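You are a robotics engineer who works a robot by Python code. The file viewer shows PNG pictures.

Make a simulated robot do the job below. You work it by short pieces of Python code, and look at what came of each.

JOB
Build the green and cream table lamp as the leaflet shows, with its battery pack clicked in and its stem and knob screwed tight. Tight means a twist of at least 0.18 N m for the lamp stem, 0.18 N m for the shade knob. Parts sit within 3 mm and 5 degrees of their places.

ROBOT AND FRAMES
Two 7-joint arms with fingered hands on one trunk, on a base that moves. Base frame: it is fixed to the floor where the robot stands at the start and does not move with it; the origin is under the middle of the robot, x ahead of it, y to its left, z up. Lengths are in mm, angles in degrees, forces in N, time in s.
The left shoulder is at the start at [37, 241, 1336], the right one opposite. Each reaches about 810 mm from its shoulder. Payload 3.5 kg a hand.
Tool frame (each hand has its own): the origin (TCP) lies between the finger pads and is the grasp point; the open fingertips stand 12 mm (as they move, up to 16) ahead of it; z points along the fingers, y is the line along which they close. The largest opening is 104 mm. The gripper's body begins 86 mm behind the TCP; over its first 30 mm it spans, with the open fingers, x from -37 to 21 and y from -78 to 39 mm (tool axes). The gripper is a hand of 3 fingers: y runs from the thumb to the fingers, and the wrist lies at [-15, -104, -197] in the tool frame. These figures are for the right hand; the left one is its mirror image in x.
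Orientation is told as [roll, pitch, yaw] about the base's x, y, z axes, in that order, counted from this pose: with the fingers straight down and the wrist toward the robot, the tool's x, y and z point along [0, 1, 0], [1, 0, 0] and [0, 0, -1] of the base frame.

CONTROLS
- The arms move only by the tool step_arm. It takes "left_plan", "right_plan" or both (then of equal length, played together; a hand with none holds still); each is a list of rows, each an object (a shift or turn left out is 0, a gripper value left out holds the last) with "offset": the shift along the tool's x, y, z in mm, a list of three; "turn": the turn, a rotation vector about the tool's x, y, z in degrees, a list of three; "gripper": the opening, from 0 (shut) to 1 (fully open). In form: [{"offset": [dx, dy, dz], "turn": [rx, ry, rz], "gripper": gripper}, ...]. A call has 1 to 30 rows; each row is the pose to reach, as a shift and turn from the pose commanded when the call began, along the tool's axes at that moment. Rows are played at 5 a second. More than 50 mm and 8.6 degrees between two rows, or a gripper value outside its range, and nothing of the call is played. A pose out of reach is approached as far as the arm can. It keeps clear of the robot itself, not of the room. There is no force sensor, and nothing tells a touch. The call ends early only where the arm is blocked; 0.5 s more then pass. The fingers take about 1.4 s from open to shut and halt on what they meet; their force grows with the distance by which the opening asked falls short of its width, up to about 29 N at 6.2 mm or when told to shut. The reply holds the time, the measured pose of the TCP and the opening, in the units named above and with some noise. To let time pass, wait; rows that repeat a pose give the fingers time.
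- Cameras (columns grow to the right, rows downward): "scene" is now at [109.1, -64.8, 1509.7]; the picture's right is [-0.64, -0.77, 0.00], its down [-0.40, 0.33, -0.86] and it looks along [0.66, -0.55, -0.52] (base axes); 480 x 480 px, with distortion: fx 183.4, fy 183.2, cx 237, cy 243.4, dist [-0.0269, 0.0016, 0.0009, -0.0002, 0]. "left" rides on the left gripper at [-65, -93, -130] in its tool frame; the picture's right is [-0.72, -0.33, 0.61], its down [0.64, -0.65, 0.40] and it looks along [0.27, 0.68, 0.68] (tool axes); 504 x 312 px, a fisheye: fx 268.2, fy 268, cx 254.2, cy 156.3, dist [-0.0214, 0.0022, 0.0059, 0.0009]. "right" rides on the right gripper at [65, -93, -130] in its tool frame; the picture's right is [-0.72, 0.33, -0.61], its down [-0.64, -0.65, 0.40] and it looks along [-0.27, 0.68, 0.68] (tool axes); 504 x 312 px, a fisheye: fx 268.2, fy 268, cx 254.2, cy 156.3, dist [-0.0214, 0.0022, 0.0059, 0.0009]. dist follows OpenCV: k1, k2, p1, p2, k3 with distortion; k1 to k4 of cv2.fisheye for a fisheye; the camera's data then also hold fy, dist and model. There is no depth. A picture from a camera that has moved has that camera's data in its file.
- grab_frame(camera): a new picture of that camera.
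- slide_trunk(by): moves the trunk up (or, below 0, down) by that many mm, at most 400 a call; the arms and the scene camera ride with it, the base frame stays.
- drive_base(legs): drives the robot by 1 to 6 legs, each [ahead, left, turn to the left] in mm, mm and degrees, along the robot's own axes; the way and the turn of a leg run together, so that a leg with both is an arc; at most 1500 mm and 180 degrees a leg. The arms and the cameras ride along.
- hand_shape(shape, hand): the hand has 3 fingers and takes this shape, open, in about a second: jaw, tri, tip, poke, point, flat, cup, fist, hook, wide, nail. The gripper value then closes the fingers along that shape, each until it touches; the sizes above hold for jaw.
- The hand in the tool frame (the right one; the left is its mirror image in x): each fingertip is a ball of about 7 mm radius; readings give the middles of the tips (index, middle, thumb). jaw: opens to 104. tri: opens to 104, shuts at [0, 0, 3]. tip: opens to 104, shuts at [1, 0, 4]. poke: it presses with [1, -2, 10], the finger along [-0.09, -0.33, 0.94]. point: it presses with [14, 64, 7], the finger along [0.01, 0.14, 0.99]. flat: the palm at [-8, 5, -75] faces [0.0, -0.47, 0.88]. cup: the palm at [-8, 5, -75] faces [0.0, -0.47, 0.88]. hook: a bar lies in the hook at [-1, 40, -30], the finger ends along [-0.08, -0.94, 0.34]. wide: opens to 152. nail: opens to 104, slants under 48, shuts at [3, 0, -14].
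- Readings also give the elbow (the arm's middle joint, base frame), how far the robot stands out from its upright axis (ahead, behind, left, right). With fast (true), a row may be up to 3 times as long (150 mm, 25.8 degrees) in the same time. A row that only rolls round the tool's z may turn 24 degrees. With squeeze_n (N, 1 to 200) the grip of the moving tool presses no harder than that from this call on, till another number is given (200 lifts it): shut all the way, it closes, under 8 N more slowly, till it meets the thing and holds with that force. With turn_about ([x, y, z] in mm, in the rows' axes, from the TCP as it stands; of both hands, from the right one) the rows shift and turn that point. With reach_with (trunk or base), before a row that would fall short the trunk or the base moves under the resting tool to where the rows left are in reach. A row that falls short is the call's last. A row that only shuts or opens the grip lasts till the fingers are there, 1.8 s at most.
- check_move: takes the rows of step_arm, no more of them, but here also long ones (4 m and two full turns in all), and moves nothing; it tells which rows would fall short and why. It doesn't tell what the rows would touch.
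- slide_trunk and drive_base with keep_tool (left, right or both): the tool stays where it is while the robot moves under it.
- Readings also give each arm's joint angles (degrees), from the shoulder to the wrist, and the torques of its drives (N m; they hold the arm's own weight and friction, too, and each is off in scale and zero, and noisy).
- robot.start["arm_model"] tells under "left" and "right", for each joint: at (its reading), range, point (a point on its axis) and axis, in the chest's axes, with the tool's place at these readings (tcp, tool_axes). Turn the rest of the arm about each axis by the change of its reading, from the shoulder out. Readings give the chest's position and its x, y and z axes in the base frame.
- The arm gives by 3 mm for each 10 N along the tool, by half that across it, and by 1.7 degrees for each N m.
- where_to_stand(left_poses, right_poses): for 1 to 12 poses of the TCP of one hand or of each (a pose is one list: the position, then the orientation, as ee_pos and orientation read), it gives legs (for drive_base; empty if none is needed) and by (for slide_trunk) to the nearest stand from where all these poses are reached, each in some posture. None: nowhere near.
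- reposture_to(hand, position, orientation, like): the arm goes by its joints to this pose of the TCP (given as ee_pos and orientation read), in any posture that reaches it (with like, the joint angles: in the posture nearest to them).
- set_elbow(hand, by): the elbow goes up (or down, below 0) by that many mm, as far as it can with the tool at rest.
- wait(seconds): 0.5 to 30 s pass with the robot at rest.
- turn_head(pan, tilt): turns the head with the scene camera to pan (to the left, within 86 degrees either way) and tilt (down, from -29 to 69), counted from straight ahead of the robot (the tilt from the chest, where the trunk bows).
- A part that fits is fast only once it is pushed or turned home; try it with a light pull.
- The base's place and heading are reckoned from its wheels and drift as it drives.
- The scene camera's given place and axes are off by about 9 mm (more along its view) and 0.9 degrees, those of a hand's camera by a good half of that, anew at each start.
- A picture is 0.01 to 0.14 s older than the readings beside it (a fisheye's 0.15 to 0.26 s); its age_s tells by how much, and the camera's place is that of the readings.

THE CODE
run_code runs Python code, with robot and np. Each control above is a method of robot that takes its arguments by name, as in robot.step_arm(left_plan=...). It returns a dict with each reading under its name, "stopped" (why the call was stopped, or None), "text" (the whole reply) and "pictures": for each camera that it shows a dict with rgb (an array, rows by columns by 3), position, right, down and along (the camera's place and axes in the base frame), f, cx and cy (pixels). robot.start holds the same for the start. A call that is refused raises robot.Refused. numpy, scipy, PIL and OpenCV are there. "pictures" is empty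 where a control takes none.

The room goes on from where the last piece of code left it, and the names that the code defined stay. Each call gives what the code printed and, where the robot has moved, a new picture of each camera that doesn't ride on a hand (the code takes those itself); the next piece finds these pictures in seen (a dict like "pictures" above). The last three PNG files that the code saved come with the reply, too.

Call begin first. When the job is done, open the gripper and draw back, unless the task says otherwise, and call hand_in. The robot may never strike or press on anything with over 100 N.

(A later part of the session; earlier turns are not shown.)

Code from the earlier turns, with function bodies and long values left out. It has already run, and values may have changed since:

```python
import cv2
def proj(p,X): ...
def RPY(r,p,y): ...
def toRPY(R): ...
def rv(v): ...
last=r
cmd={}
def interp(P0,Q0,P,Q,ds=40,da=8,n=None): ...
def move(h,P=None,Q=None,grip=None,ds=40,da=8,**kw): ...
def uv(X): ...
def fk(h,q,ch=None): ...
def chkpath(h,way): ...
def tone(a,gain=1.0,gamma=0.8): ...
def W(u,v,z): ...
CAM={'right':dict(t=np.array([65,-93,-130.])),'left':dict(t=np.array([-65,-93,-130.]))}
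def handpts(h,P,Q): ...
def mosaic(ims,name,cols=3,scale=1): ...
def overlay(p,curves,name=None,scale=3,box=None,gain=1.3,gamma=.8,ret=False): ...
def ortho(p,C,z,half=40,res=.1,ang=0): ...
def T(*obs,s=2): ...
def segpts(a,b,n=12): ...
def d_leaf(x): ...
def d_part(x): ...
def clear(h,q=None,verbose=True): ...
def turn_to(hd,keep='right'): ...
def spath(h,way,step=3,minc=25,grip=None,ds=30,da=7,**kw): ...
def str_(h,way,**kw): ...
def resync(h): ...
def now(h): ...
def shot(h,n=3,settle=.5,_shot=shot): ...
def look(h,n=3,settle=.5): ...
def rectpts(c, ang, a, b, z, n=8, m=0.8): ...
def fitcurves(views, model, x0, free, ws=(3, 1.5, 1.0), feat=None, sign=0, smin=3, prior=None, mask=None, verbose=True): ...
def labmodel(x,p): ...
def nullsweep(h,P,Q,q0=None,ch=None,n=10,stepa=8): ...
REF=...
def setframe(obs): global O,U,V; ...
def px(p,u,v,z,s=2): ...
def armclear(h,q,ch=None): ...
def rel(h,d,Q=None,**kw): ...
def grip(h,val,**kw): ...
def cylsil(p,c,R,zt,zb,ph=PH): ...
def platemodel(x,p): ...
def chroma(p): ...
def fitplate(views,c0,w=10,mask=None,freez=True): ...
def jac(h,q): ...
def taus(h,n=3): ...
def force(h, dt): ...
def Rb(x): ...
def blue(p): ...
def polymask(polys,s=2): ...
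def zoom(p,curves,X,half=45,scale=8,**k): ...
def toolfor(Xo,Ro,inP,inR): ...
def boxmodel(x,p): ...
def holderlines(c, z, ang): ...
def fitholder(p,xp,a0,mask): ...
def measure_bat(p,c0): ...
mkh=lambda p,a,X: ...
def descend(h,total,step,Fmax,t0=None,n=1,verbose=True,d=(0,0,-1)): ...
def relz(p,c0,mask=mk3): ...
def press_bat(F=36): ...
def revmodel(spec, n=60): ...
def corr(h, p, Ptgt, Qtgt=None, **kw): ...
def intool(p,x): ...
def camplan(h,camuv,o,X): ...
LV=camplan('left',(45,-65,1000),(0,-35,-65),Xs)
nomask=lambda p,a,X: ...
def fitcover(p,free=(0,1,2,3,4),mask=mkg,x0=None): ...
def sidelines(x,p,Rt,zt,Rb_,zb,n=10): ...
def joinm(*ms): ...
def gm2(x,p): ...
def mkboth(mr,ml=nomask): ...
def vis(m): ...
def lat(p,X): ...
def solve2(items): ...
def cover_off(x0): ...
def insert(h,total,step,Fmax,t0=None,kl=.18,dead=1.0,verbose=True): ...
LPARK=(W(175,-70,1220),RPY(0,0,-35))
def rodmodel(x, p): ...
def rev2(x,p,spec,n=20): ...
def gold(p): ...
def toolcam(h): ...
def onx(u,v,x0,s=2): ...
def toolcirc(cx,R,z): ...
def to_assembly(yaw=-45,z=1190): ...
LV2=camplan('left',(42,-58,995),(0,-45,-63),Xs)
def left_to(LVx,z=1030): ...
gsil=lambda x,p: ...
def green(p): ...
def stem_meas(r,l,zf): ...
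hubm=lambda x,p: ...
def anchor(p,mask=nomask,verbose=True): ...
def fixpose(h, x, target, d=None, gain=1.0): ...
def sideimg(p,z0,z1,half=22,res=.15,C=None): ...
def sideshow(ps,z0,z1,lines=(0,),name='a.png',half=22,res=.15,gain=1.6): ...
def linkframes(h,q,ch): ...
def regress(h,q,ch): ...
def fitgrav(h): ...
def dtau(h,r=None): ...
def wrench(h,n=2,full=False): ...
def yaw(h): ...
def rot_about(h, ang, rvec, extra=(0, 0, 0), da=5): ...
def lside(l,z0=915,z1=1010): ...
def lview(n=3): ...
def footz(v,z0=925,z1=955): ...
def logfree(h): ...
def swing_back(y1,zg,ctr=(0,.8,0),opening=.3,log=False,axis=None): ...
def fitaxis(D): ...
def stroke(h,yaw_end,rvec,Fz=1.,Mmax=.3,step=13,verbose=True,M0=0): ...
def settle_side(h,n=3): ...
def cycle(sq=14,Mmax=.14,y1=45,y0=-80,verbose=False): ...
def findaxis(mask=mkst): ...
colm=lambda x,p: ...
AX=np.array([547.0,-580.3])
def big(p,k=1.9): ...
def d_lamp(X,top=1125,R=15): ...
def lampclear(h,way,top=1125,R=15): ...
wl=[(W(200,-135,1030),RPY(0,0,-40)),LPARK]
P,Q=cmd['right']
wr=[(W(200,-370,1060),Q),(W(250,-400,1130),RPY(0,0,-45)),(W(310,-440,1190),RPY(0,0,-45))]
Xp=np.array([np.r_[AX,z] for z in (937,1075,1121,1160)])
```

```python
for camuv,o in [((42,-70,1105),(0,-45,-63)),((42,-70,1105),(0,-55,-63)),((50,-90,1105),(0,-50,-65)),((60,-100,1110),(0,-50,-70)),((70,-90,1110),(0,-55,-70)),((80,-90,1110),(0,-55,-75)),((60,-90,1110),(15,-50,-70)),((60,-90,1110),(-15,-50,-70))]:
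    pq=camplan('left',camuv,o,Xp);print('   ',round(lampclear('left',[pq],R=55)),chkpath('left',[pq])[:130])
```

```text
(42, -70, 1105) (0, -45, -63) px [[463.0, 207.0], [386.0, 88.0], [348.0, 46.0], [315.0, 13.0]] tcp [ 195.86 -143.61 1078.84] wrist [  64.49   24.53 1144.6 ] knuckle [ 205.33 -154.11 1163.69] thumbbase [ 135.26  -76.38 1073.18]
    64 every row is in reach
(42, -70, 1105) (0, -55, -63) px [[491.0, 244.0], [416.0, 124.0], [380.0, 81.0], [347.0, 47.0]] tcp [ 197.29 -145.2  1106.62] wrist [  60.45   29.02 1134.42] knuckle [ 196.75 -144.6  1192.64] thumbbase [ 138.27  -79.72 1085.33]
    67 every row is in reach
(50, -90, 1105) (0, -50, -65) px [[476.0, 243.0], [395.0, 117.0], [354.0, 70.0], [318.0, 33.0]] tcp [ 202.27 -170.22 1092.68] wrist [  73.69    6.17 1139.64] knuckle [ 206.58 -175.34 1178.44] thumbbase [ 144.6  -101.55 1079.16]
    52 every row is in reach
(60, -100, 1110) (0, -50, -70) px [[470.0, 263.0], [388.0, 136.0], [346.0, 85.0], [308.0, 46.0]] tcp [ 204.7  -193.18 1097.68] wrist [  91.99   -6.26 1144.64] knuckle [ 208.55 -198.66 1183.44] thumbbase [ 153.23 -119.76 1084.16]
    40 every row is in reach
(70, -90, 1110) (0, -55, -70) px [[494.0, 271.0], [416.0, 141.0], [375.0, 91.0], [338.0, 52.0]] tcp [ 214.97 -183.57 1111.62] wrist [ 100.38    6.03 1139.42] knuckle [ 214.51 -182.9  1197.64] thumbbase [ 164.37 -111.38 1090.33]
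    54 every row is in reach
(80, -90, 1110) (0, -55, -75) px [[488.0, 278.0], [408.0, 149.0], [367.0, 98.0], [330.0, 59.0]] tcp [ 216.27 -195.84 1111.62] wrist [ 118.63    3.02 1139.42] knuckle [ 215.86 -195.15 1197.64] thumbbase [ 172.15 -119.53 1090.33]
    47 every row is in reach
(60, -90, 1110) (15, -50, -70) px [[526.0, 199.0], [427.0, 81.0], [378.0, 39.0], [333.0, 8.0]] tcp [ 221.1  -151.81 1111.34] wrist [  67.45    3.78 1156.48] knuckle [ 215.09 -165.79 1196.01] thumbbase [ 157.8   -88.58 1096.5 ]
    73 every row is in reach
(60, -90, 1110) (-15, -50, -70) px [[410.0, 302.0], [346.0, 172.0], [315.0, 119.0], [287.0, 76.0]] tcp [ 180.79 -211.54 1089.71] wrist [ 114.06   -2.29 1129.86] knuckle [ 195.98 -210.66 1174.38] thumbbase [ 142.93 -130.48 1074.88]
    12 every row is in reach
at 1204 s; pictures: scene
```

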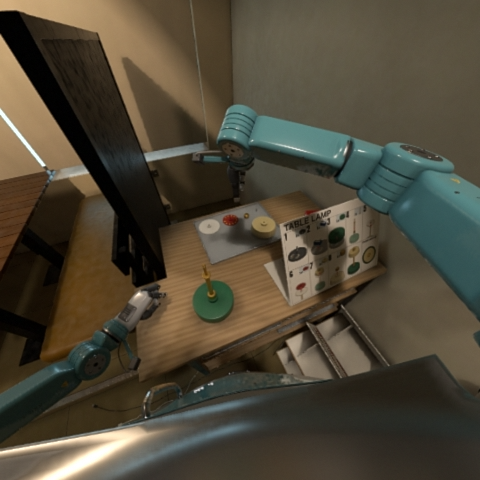

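```python
LH=camplan('left',(50,-90,1105),(0,-50,-65),Xp)
spath('left',[LH],minc=10,ds=20,da=5)
lp0=look('left',4)
mosaic([big(lp0,2)],'a.png',1)
sideshow([lp0],1060,1135,lines=(0,3.2,11.7),name='b.png',half=20,res=.1)
for w in [[LPARK],[(W(190,-120,1130),RPY(0,-25,-50)),LPARK],[LV2,(W(200,-135,1030),RPY(0,0,-40)),LPARK]]:
    print(round(lampclear('left',w)),chkpath('left',w)[:150])
```

```text
(50, -90, 1105) (0, -50, -65) px [[476.0, 243.0], [395.0, 117.0], [354.0, 70.0], [318.0, 33.0]] tcp [ 202.27 -170.22 1092.68] wrist [  73.69    6.17 1139.64] knuckle [ 206.58 -175.34 1178.44] thumbbase [ 144.6  -101.55 1079.16]
left clear leaf arm/hand 459 274  partition arm/hand 183 77 tcp [ 200.97 -169.52 1092.84] elbow [ -71.55  240.13 1198.6 ] shoulder [-152.23    6.82 1374.16]
image right = [-0.98 -0.2 ]
99 left hand would fall short: row 1 (row 1: joint 4 at its end (1 is at the shoulder); short by 95.0 mm and 33.0 degrees; another posture of the arm rea
98 left hand would fall short: row 1, 2 (row 1: joint 4 at its end (1 is at the shoulder); short by 4.0 mm and 1.0 degrees; another posture of the arm re
93 every row is in reach
at 1209 s; pictures: scene, a.png, b.png
```

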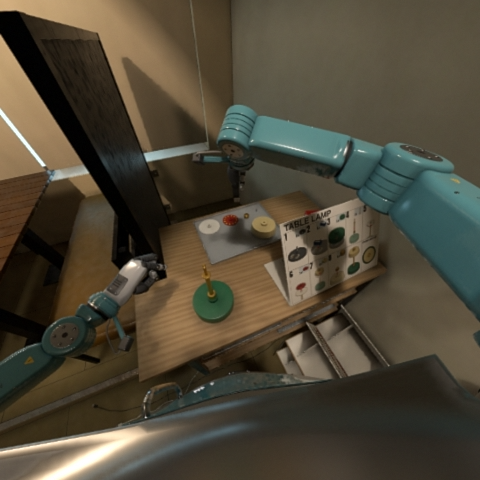

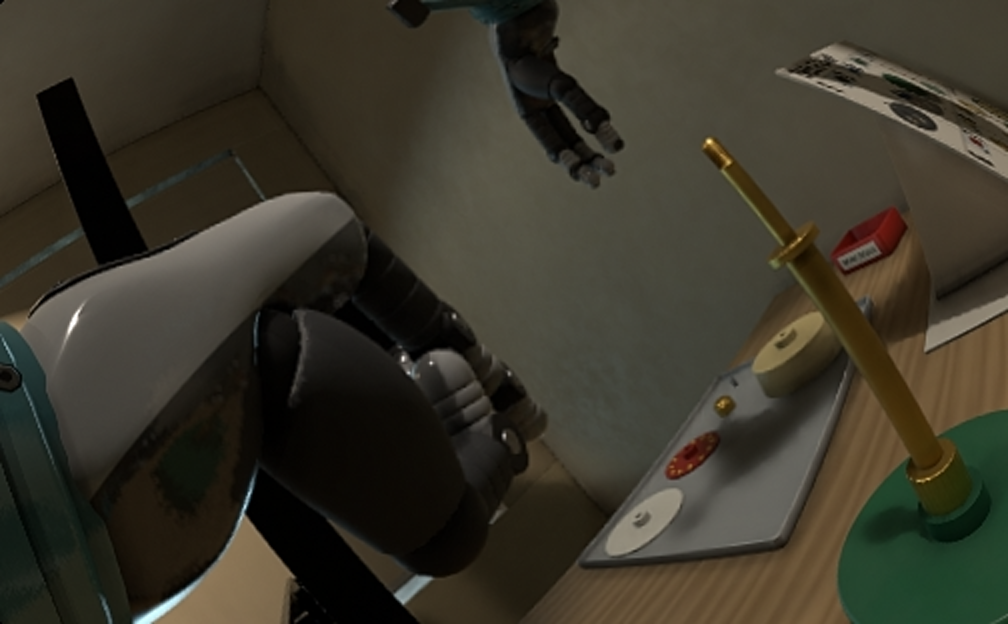

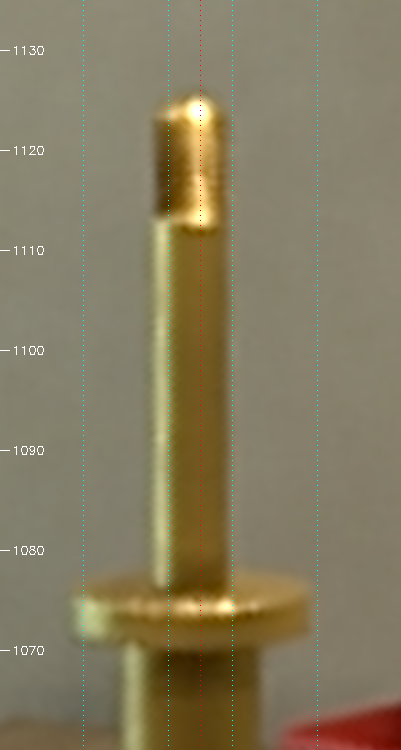

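```python
def left_park():
    spath('left',[LV2,(W(200,-135,1030),RPY(0,0,-40)),LPARK],minc=10)
left_park()
def to_tray(yaw=-45,z=1190):
    str_('right',[((310,-440,z),(0,0,yaw))],ds=22,da=5)
    turn_to(5);clear('right');clear('left')
    str_('right',[((380,-500,z),(0,0,yaw))],ds=22,da=5,minc=15)
    turn_to(38);clear('right');clear('left')
to_tray()
r=look('right',3);mosaic([big(r,2)],'a.png',1)
print({k:proj(r,W(*REF[k])[None]).round()*2 for k in ('white','red','cream')})
```

```text
left clear leaf arm/hand 501 389  partition arm/hand 174 51 tcp [ 174.49  -71.67 1218.46] elbow [  33.97  243.35 1335.66] shoulder [-151.94    7.   1372.45]
right clear leaf arm/hand 170 106  partition arm/hand 229 187 tcp [ 309.01 -438.72 1188.29] elbow [   9.65 -591.38 1353.58] shoulder [-263.18 -461.   1372.45]
base at [-237.1  -218.92] 5.7
right clear leaf arm/hand 163 112  partition arm/hand 223 181 tcp [ 312.89 -431.76 1189.67] elbow [  92.98 -646.1  1358.95] shoulder [-122.92 -434.08 1374.13]
left clear leaf arm/hand 671 607  partition arm/hand 362 250 tcp [  19.82  134.03 1218.98] elbow [-273.8   315.28 1336.97] shoulder [-294.31   15.34 1374.18]
right clear leaf arm/hand 162 132  partition arm/hand 272 242 tcp [ 379.01 -500.01 1191.05] elbow [  82.13 -656.51 1360.11] shoulder [-123.02 -434.01 1374.16]
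base at [-234.02 -218.82] 38.8
right clear leaf arm/hand 190 137  partition arm/hand 266 234 tcp [ 382.39 -492.22 1191.79] elbow [  61.65 -624.61 1412.52] shoulder [ -25.52 -336.65 1376.85]
left clear leaf arm/hand 708 734  partition arm/hand 573 525 tcp [-214.28  218.33 1220.03] elbow [-559.76  210.03 1338.7 ] shoulder [-413.71  -52.62 1376.9 ]
{'white': array([[150., 312.]]), 'red': array([[278., 340.]]), 'cream': array([[418., 498.]])}
at 1234 s; pictures: scene, a.png
```

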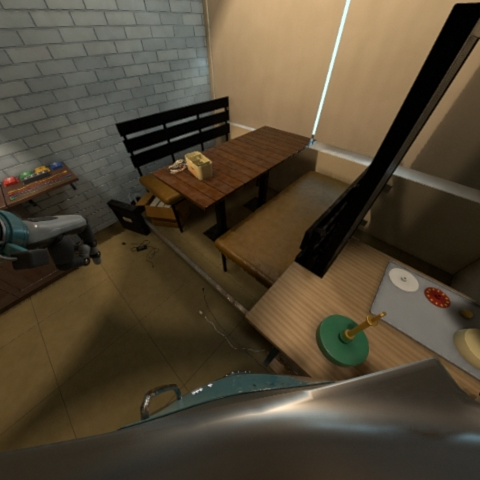

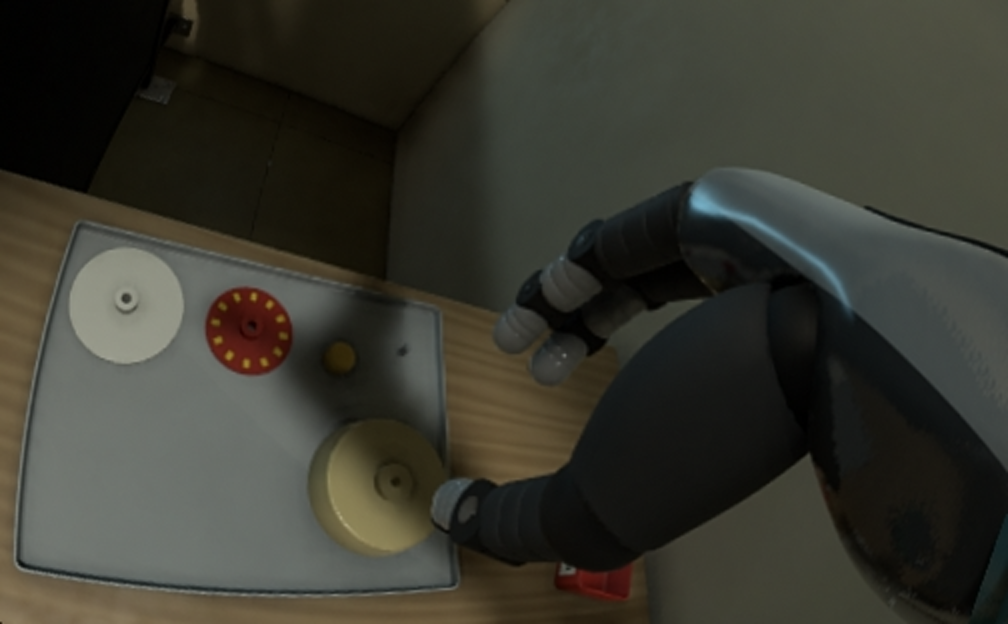

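```python
obs={'white':px(r,126,297.5,895.1),'red':px(r,252,326,893.5),'cream':px(r,395.5,481.5,927.2)}
setframe(obs)
print('knob',uv(px(r,341,356,905)))
AXt=W(143.2,-272.2,0)[:2];AX0=AX.copy();AX=AXt.copy();print('lamp now',AX)
for y in (-45,-30,-15,0):
    w=[(W(470,-420,1100),RPY(0,0,y)),(W(516,-373,990),RPY(0,0,y)),(W(516,-373,893),RPY(0,0,y))]
    print(y,round(lampclear('right',w)),chkpath('right',w)[:150])
clear('right')
```

```text
frame [ 477.92 -269.63] -13.47 res [[1.1, 0.5], [-1.0, 0.6], [-0.1, -1.0]] robot [-236.13 -222.37]
knob [ 504.96 -565.47  905.  ]
lamp now [ 553.79 -567.7 ]
-45 256 every row is in reach
-30 258 every row is in reach
-15 253 every row is in reach
0 248 every row is in reach
right clear leaf arm/hand 190 125  partition arm/hand 284 253 tcp [ 373.01 -512.09 1192.37] elbow [  48.42 -635.73 1412.55] shoulder [ -30.82 -345.52 1376.77]
at 1234 s; pictures: scene
```

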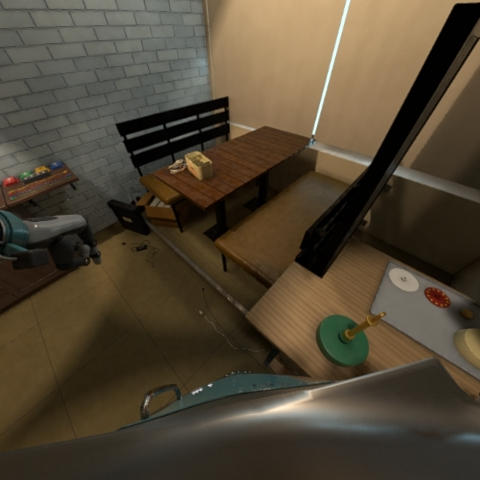

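```python
def clear(h,q=None,verbose=True):
    P,Q,J=fk(h,last[h+'_joint angles'] if q is None else q)
    arm=np.r_[segpts(J[1],J[3]),segpts(J[3],J[5])];hp=handpts(h,P,Q)
    r=(min(map(d_leaf,arm))-60,min(map(d_leaf,hp))-25,min(map(d_part,arm))-60,min(map(d_part,hp))-25,min(d_lamp(x,1130,LR) for x in arm)-60)
    if verbose: print(h,'clear leaf arm/hand %.0f %.0f  partition arm/hand %.0f %.0f lamp arm %.0f'%r,'tcp',uv(P),'elbow',uv(J[3]),'shoulder',uv(J[1]))
    return min(r)
LR=15
str_('right',[((470,-420,1100),(0,0,-45)),((516,-373,990),(0,0,-45))],ds=22,da=5)
wa=look('right',4)
str_('right',[((516,-373,935),(0,0,-45))],ds=15,da=5)
wb=look('right',4)
mosaic([big(wa),big(wb)],'a.png',2)
```

```text
right clear leaf arm/hand 142 280  partition arm/hand 139 112 lamp arm 191 tcp [ 516.63 -372.1   989.67] elbow [ 240.12 -476.83 1343.57] shoulder [ -30.91 -345.57 1376.79]
right clear leaf arm/hand 131 273  partition arm/hand 140 113 lamp arm 171 tcp [ 517.13 -372.49  933.48] elbow [ 249.83 -447.34 1319.64] shoulder [ -30.34 -346.23 1374.96]
at 1242 s; pictures: scene, a.png
```

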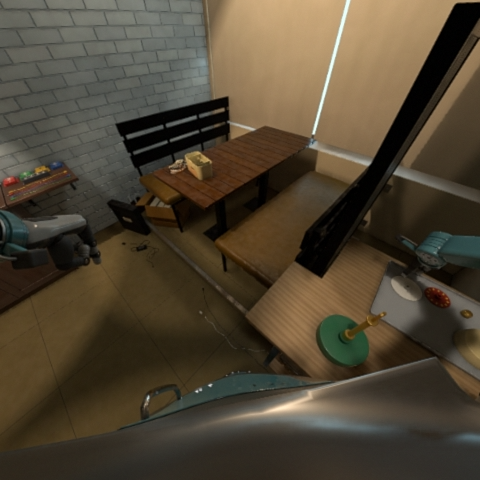

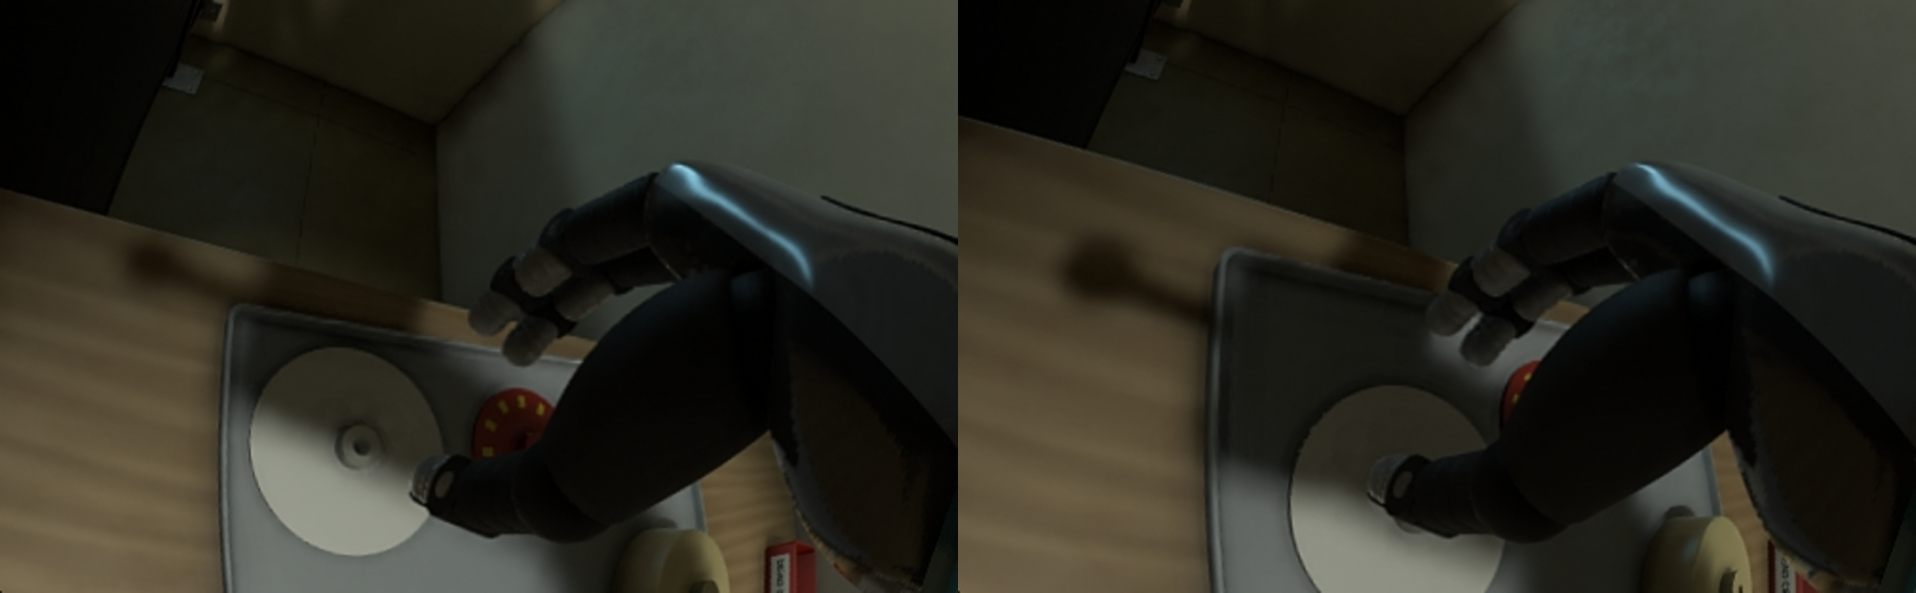

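```python
grip('right',.9)
wb=look('right',6)
Cw=W(516.2,-373.1,895)
mosaic([zoom(wa,[],Cw,half=60,scale=7,gain=2),zoom(wb,[],Cw,half=60,scale=7,gain=2),tone(ortho(wb,Cw,895,half=21,res=.05),2.5,.8)],'a.png',2)
mosaic([big(wb,2)],'b.png',1)
```

```text
right opening 94.1 [[9.1, 53.9, 4.2], [-9.1, 52.9, 3.4], [0.1, -55.1, 3.1]]
at 1243 s; pictures: scene, a.png, b.png
```

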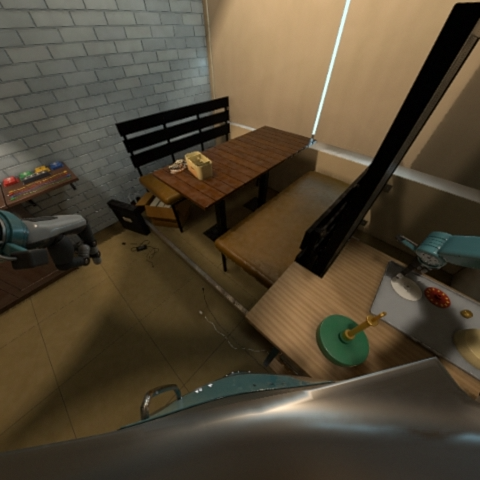

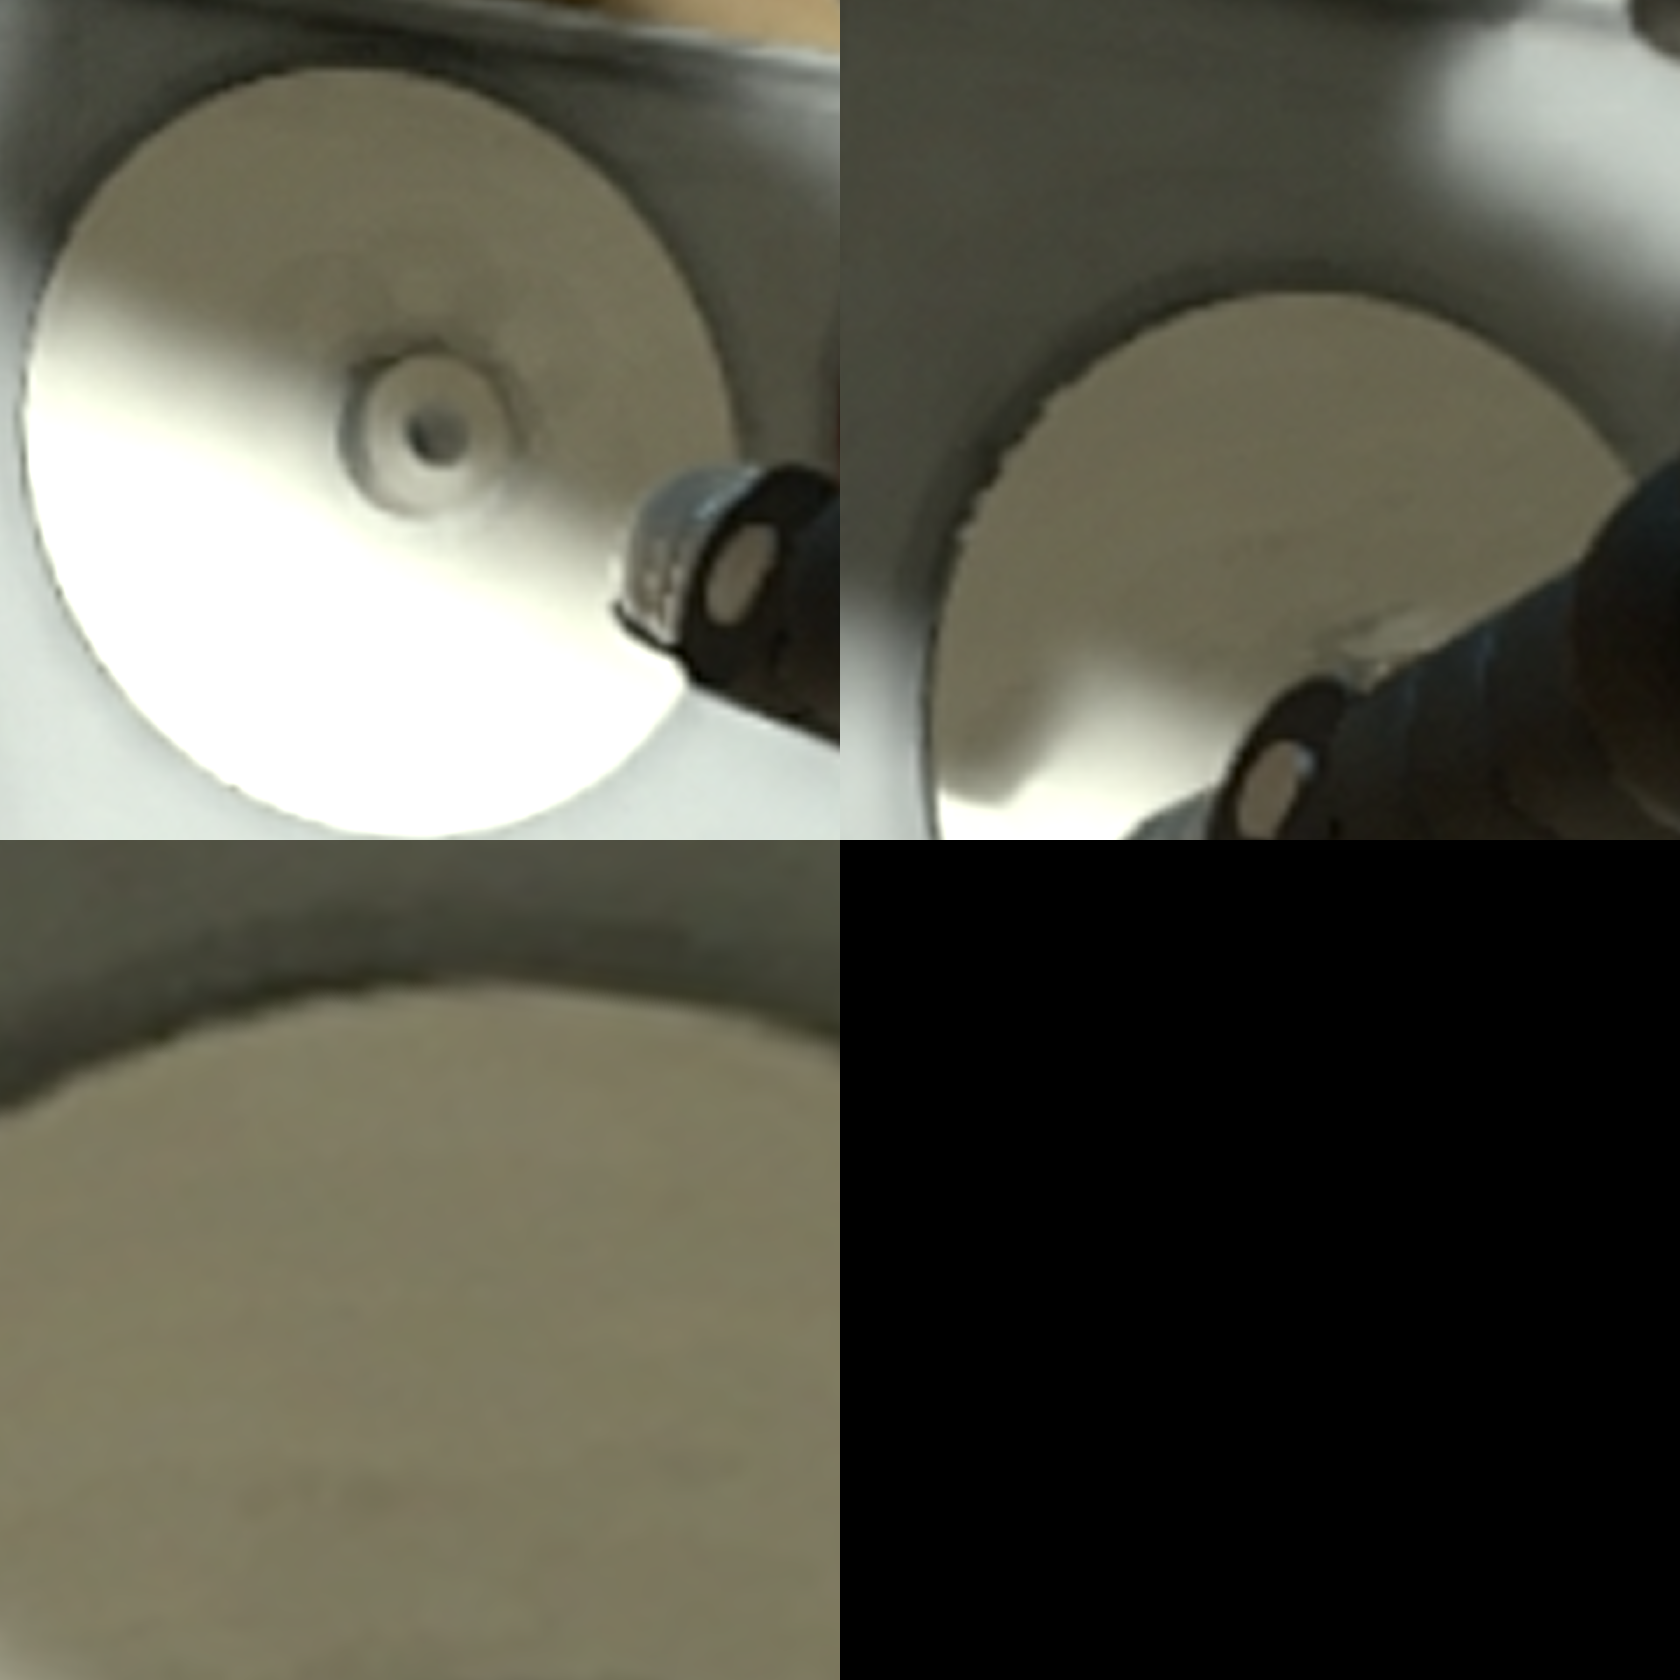

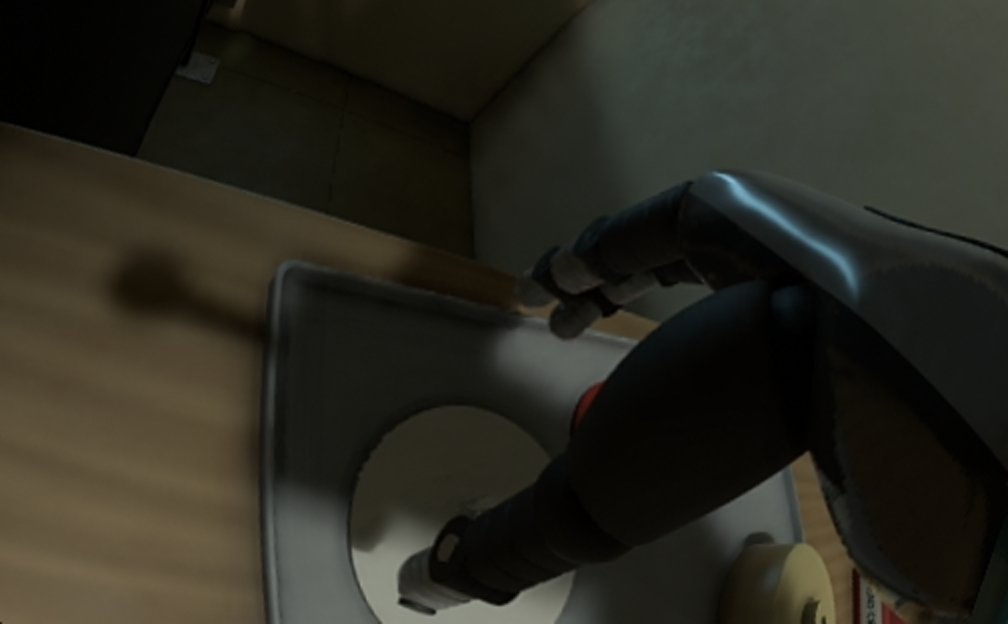

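```python
print(wrench('right',1).round(2))
grip('right',.45)
str_('right',[((490,-395,1000),(0,0,-45))],ds=15,da=5)
wc=look('right',4)
str_('right',[((430,-450,1060),(0,0,-45))],ds=15,da=5)
wd=look('right',4)
mosaic([tone(big(wc),1.5,.8),tone(big(wd),1.5,.8)],'a.png',2)
```

```text
[ 0.01 -0.08 -0.41 -0.01 -0.    0.01]
right opening 46.3 [[9.9, 30.6, 3.5], [-8.9, 30.4, 3.9], [-0.4, -32.7, 3.4]]
right clear leaf arm/hand 135 248  partition arm/hand 161 134 lamp arm 189 tcp [ 491.7  -394.03  998.04] elbow [ 225.83 -507.04 1356.03] shoulder [ -30.29 -346.32 1375.07]
right clear leaf arm/hand 130 179  partition arm/hand 217 190 lamp arm 193 tcp [ 430.22 -449.66 1060.17] elbow [ 160.64 -579.77 1395.82] shoulder [ -31.6  -346.43 1376.22]
at 1250 s; pictures: scene, a.png
```

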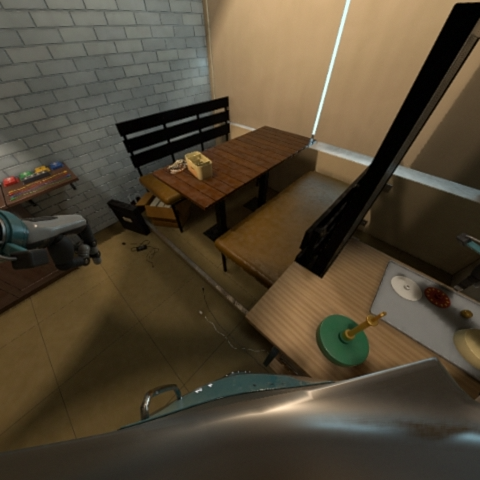

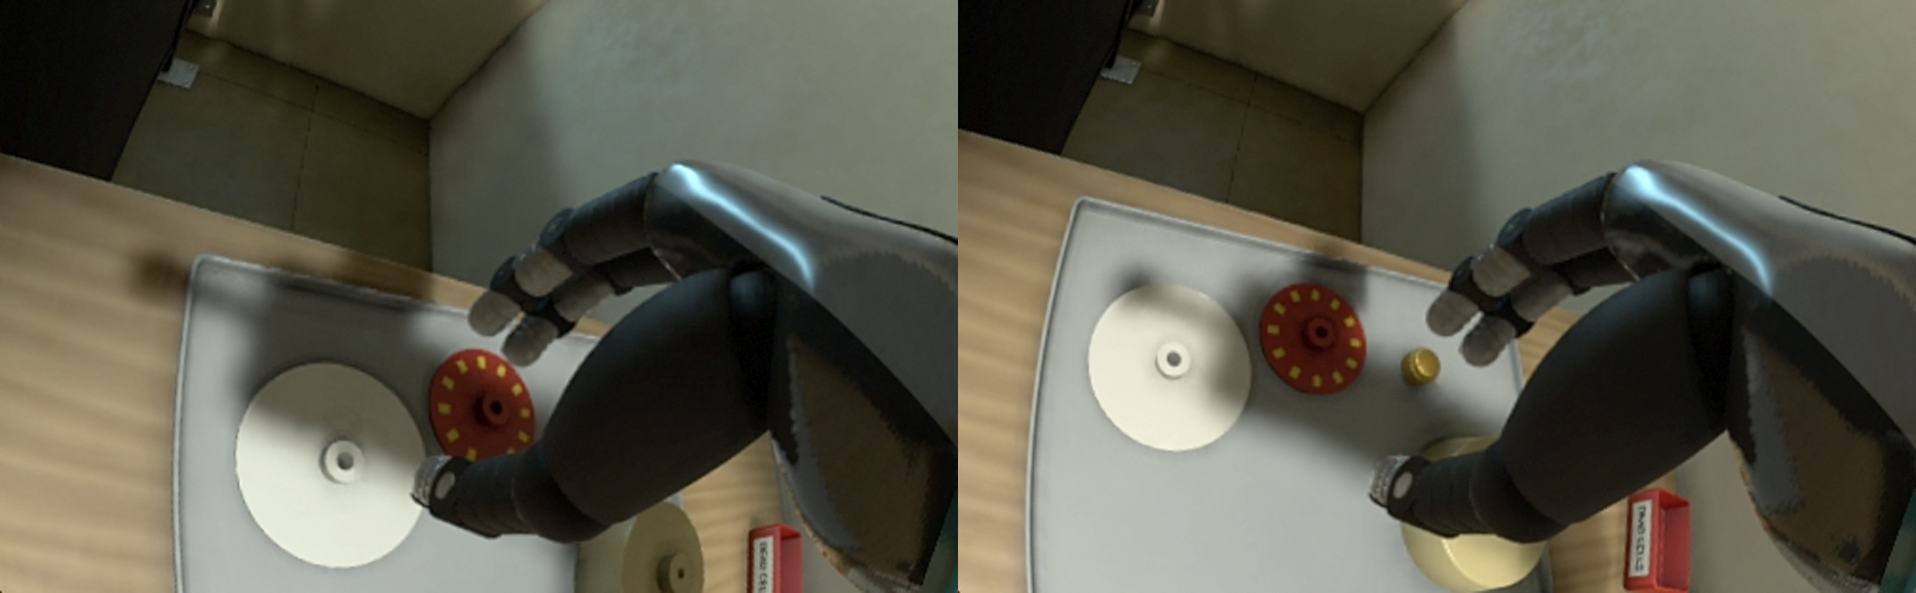

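```python
c=px(wc,345,461,895,s=1.9);c2=px(wd,1173-958,359,895,s=1.9);print(uv(c),uv(c2),'red',uv(px(wd,1320-958,331,893.5,s=1.9)),'knob',uv(px(wd,1421-958,364,905,s=1.9)))
mk45=polymask([[(420,470),(500,470),(560,470),(600,370),(700,300),(1008,300),(1008,624),(640,624),(560,580),(470,560),(420,530)],[(485,320),(560,240),(700,160),(1008,200),(1008,330),(700,330),(600,370),(540,395),(490,360)]])
# x: centre (top of the flat), tilt, R, hub R, hub h, hole R
dm=lambda x,p:rev2(x,p,[(x[5],0,x[5],0)],72)
xw,_=fitcurves([wc,wd],dm,np.r_[c[:2],887,0,0,50],[0,1,2,5],ws=(5,3,1.5,1),sign=-1,mask=mk45,smin=2)
hm=lambda x,p:rev2(x,p,[(x[5],0,x[5],0)],40)
xh,_=fitcurves([wc,wd],hm,np.r_[xw[:2],895,0,0,4],[0,1,2,5],ws=(2,1.5,1),sign=1,mask=mk45,smin=2)
circ=lambda c,R,z:np.c_[c[0]+R*np.cos(np.linspace(0,6.28,40)),c[1]+R*np.sin(np.linspace(0,6.28,40)),np.zeros(40)+z]
ims=[zoom(p,[circ(xw,xw[5],xw[2]),circ(xh,xh[5],xh[2]),circ(xh,10,xh[2]),circ(xw,10,xw[2])],xw[:3],half=60,scale=7,gain=1.3) for p in (wc,wd)]
ims+=[zoom(p,[],xh[:3],half=20,scale=21,gain=1.3) for p in (wc,wd)]
mosaic(ims,'a.png',2)
mosaic([cv2.rotate(overlay(wd,[],scale=10,box=(340,250,400,312),ret=True,gain=1.5),cv2.ROTATE_90_COUNTERCLOCKWISE)],'b.png',1)
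```

```text
[ 483.53 -390.07  895.  ] [ 483.89 -390.1   895.  ] red [ 520.46 -486.49  893.5 ] knob [ 504.28 -560.1   905.  ]
fit [857.52, -761.61, 886.45, 0.0, 0.0, 51.11] sd [0.06, 0.1, 0.27, 0.06] n 135 med 0.17 inl 0.95
fit [857.67, -761.76, 894.91, 0.0, 0.0, 4.37] sd [0.08, 0.14, 0.31, 0.04] n 80 med 0.17 inl 1.0
at 1250 s; pictures: a.png, b.png
```

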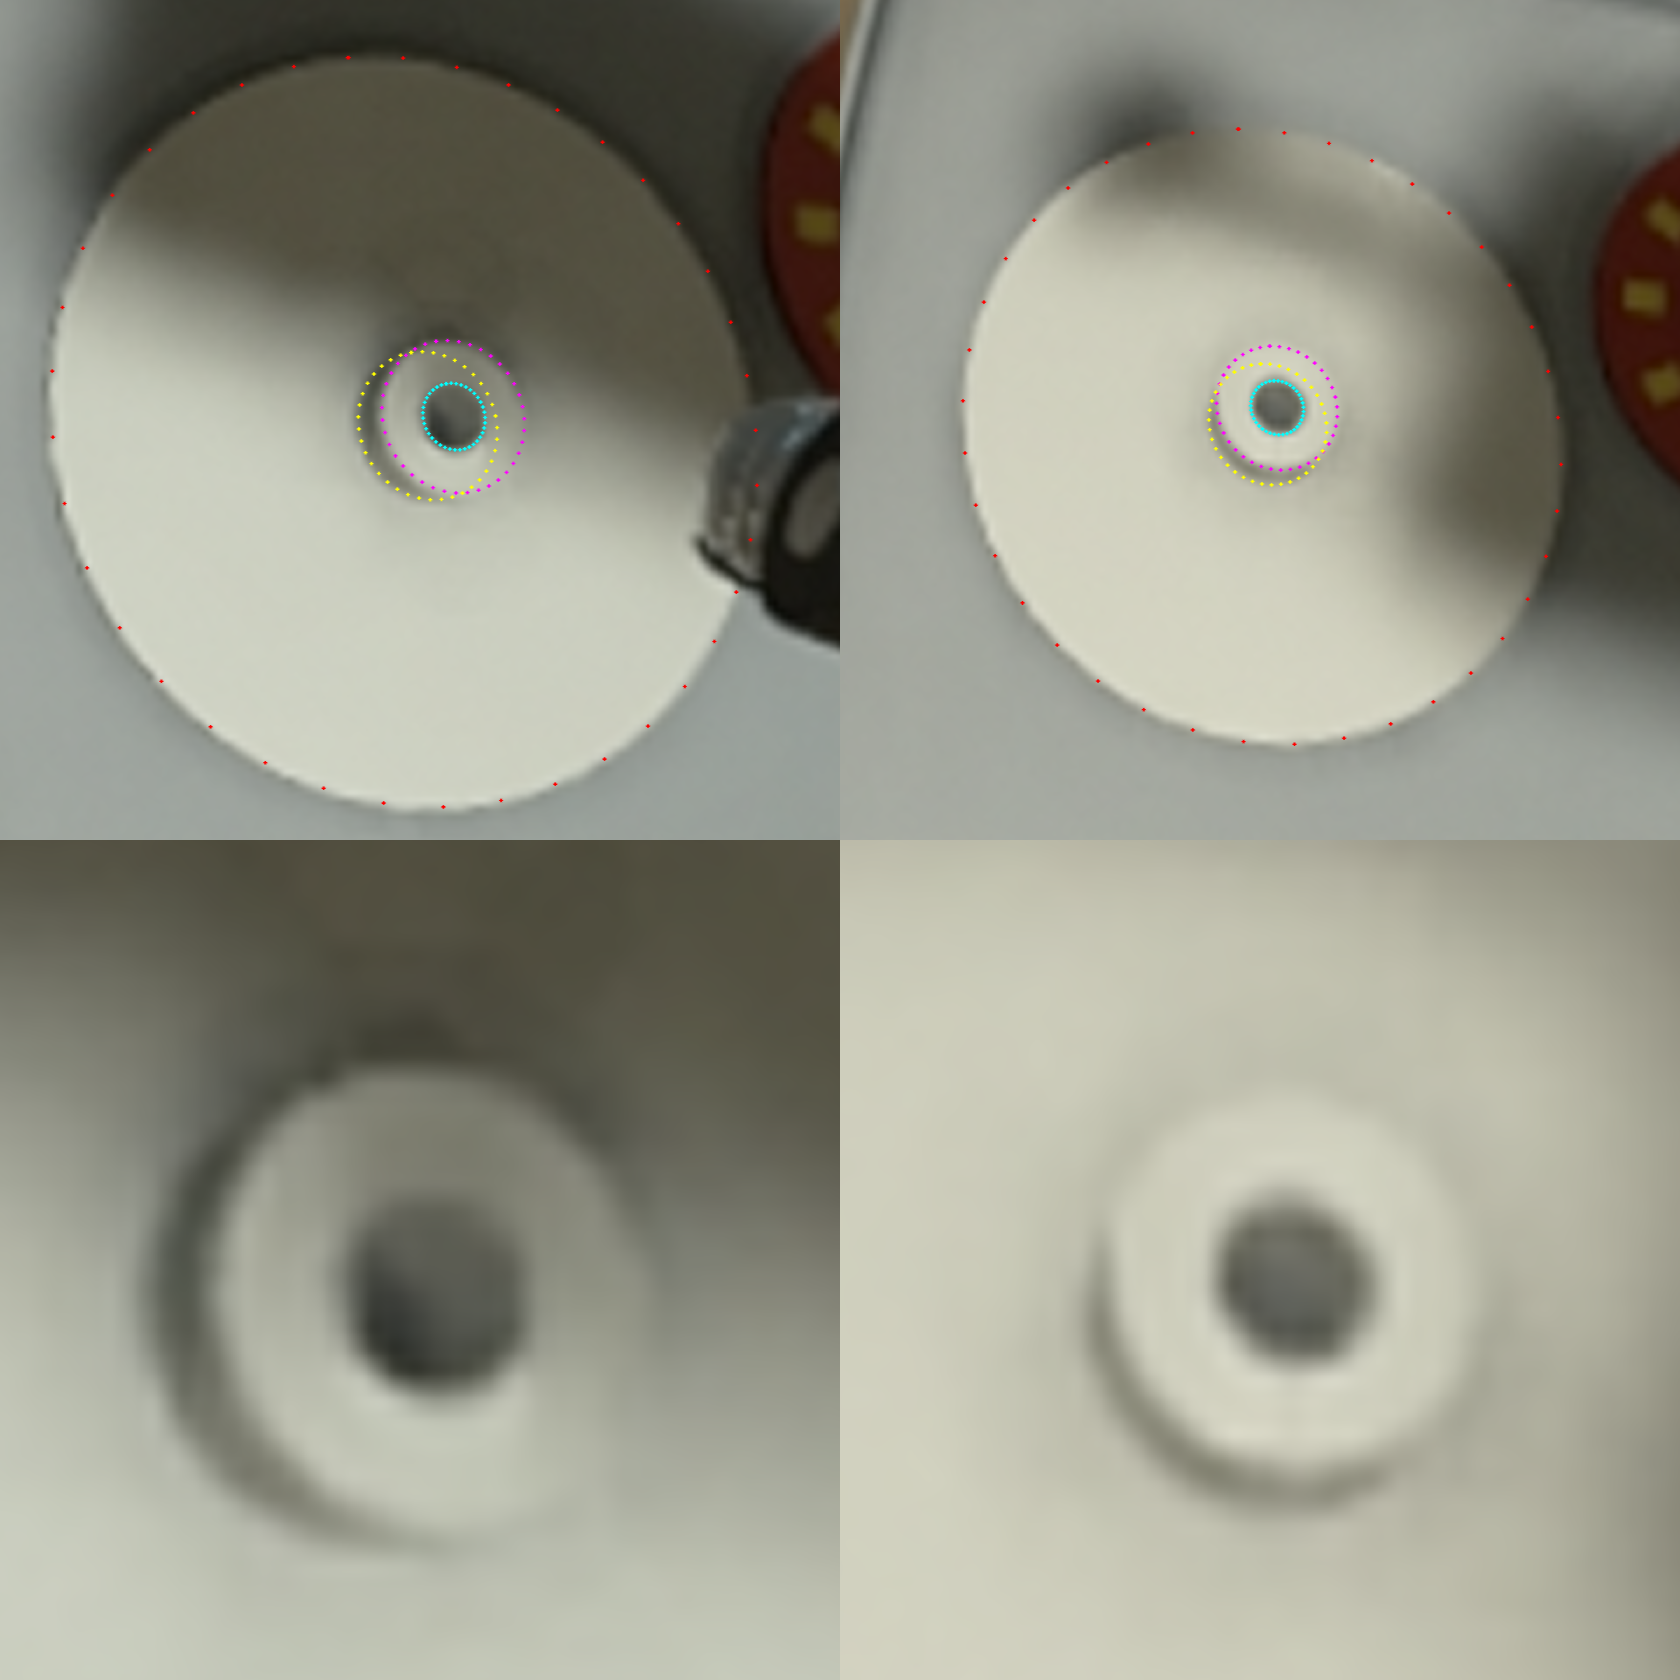

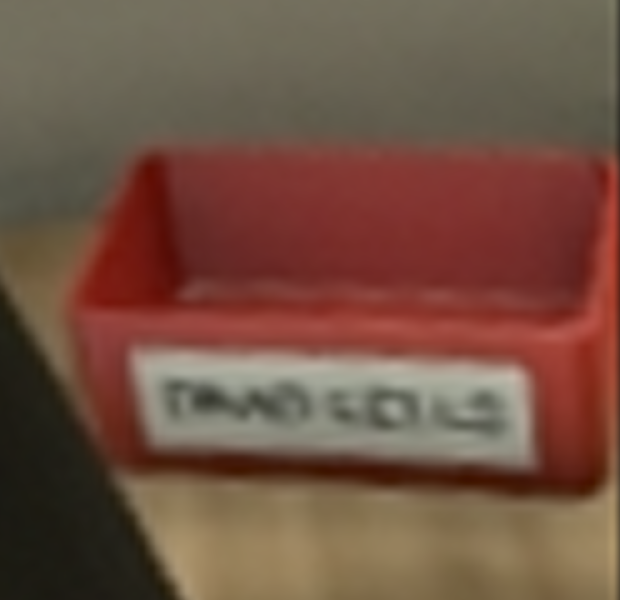

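```python
Qp=RPY(0,0,-45)@rv([-2,0,0]);gp=np.array([0,-.7,4.0])
Cw=np.r_[(xw[:2]+xh[:2])/2,886.6]
def at(C,h,Q=None,g=None):
    Q=Qp if Q is None else Q;g=gp if g is None else g
    return np.r_[C[:2],h]-Q@g   # tips' middle over C at height h
grip('right',.33)
spath('right',[(at(Cw,980),Qp),(at(Cw,915),Qp)],ds=18,da=5)
we=look('right',4)
mk33=polymask([[(425,455),(500,445),(560,450),(600,370),(700,300),(1008,300),(1008,624),(640,624),(560,580),(470,550),(425,520)],[(480,325),(560,240),(700,160),(1008,200),(1008,330),(700,330),(600,380),(540,410),(485,375)]])
x,_=fitcurves([we],dm,np.r_[Cw,0,0,51.1],[0,1,2],ws=(5,3,1.5,1),sign=-1,mask=mk33,smin=1.5)
x2,_=fitcurves([we],dm,np.r_[Cw,0,0,51.1],[0,1],ws=(5,3,1.5,1),sign=-1,mask=mk33,smin=1.5)
print('pose err',(we['pose'][0]-at(Cw,915)).round(2),'tips',we['tips'])
overlay(we,[circ(x2,51.1,x2[2]),circ(x2,10,895)],'a.png',scale=3,gain=2)
```

```text
right opening 33.4 [[9.4, 22.9, 4.1], [-9.0, 24.5, 3.7], [0.2, -24.6, 3.3]]
right clear leaf arm/hand 116 234  partition arm/hand 154 128 lamp arm 156 tcp [ 486.89 -390.68  917.7 ] elbow [ 245.06 -463.8  1322.76] shoulder [ -29.39 -346.31 1374.26]
fit [857.48, -762.54, 887.09, 0.0, 0.0, 51.1] sd [0.05, 0.07, 0.13] n 48 med 0.08 inl 1.0
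fit [857.53, -762.74, 886.6, 0.0, 0.0, 51.1] sd [0.06, 0.05] n 48 med 0.19 inl 0.96
pose err [ 1.04 -0.5  -1.14] tips [[  8.4  24.4   3.5]
 [ -9.   24.5   3.7]
 [  0.  -24.6   3.8]]
at 1256 s; pictures: scene, a.png
```

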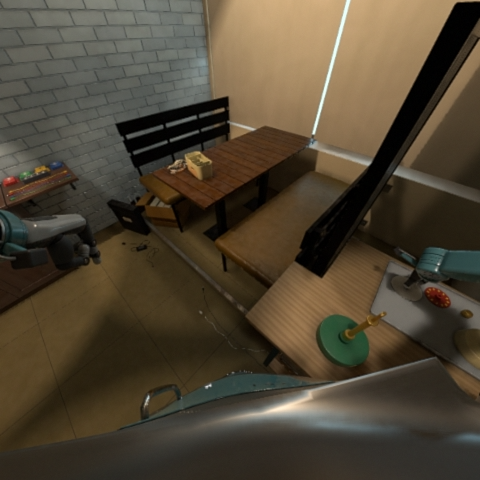

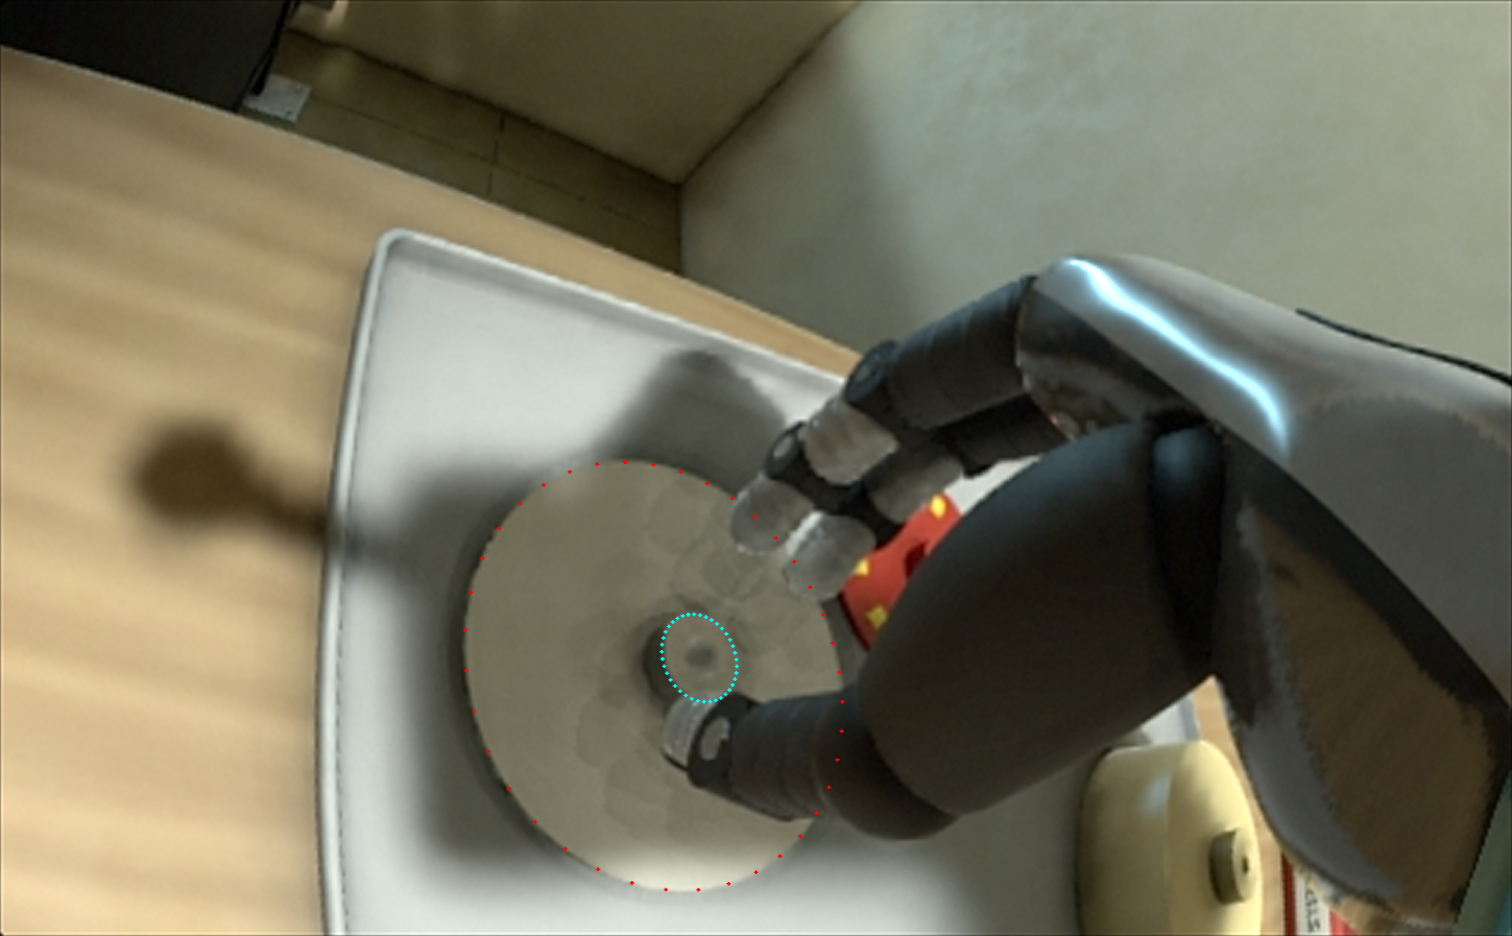

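```python
Cw=np.r_[857.5,-762.4,886.8]
Qp=RPY(0,0,-45)@rv([-1,0,0])
move('right',at(Cw,902),Qp,ds=8)
p=look('right',2);corr('right',p,at(Cw,902),Qp)
grip('right',.27)
t0=taus('right',3)
rel('right',[0,0,-4])
d,F=descend('right',9,1,1.5,t0)
```

```text
right opening 24.2 [[9.2, 19.9, 3.6], [-9.1, 20.0, 3.9], [0.5, -19.0, 3.1]]
moved 1.0 cmdz 901.8 pos [ 857.25 -763.19  900.05] F [ 0.25  0.1  -0.45] t7 0.00
moved 2.0 cmdz 900.8 pos [ 857.31 -762.29  899.69] F [0.02 0.18 0.51] t7 0.02
moved 3.0 cmdz 899.8 pos [ 858.39 -761.9   899.55] F [-0.32  0.41  1.6 ] t7 0.00
at 1264 s; pictures: scene
```

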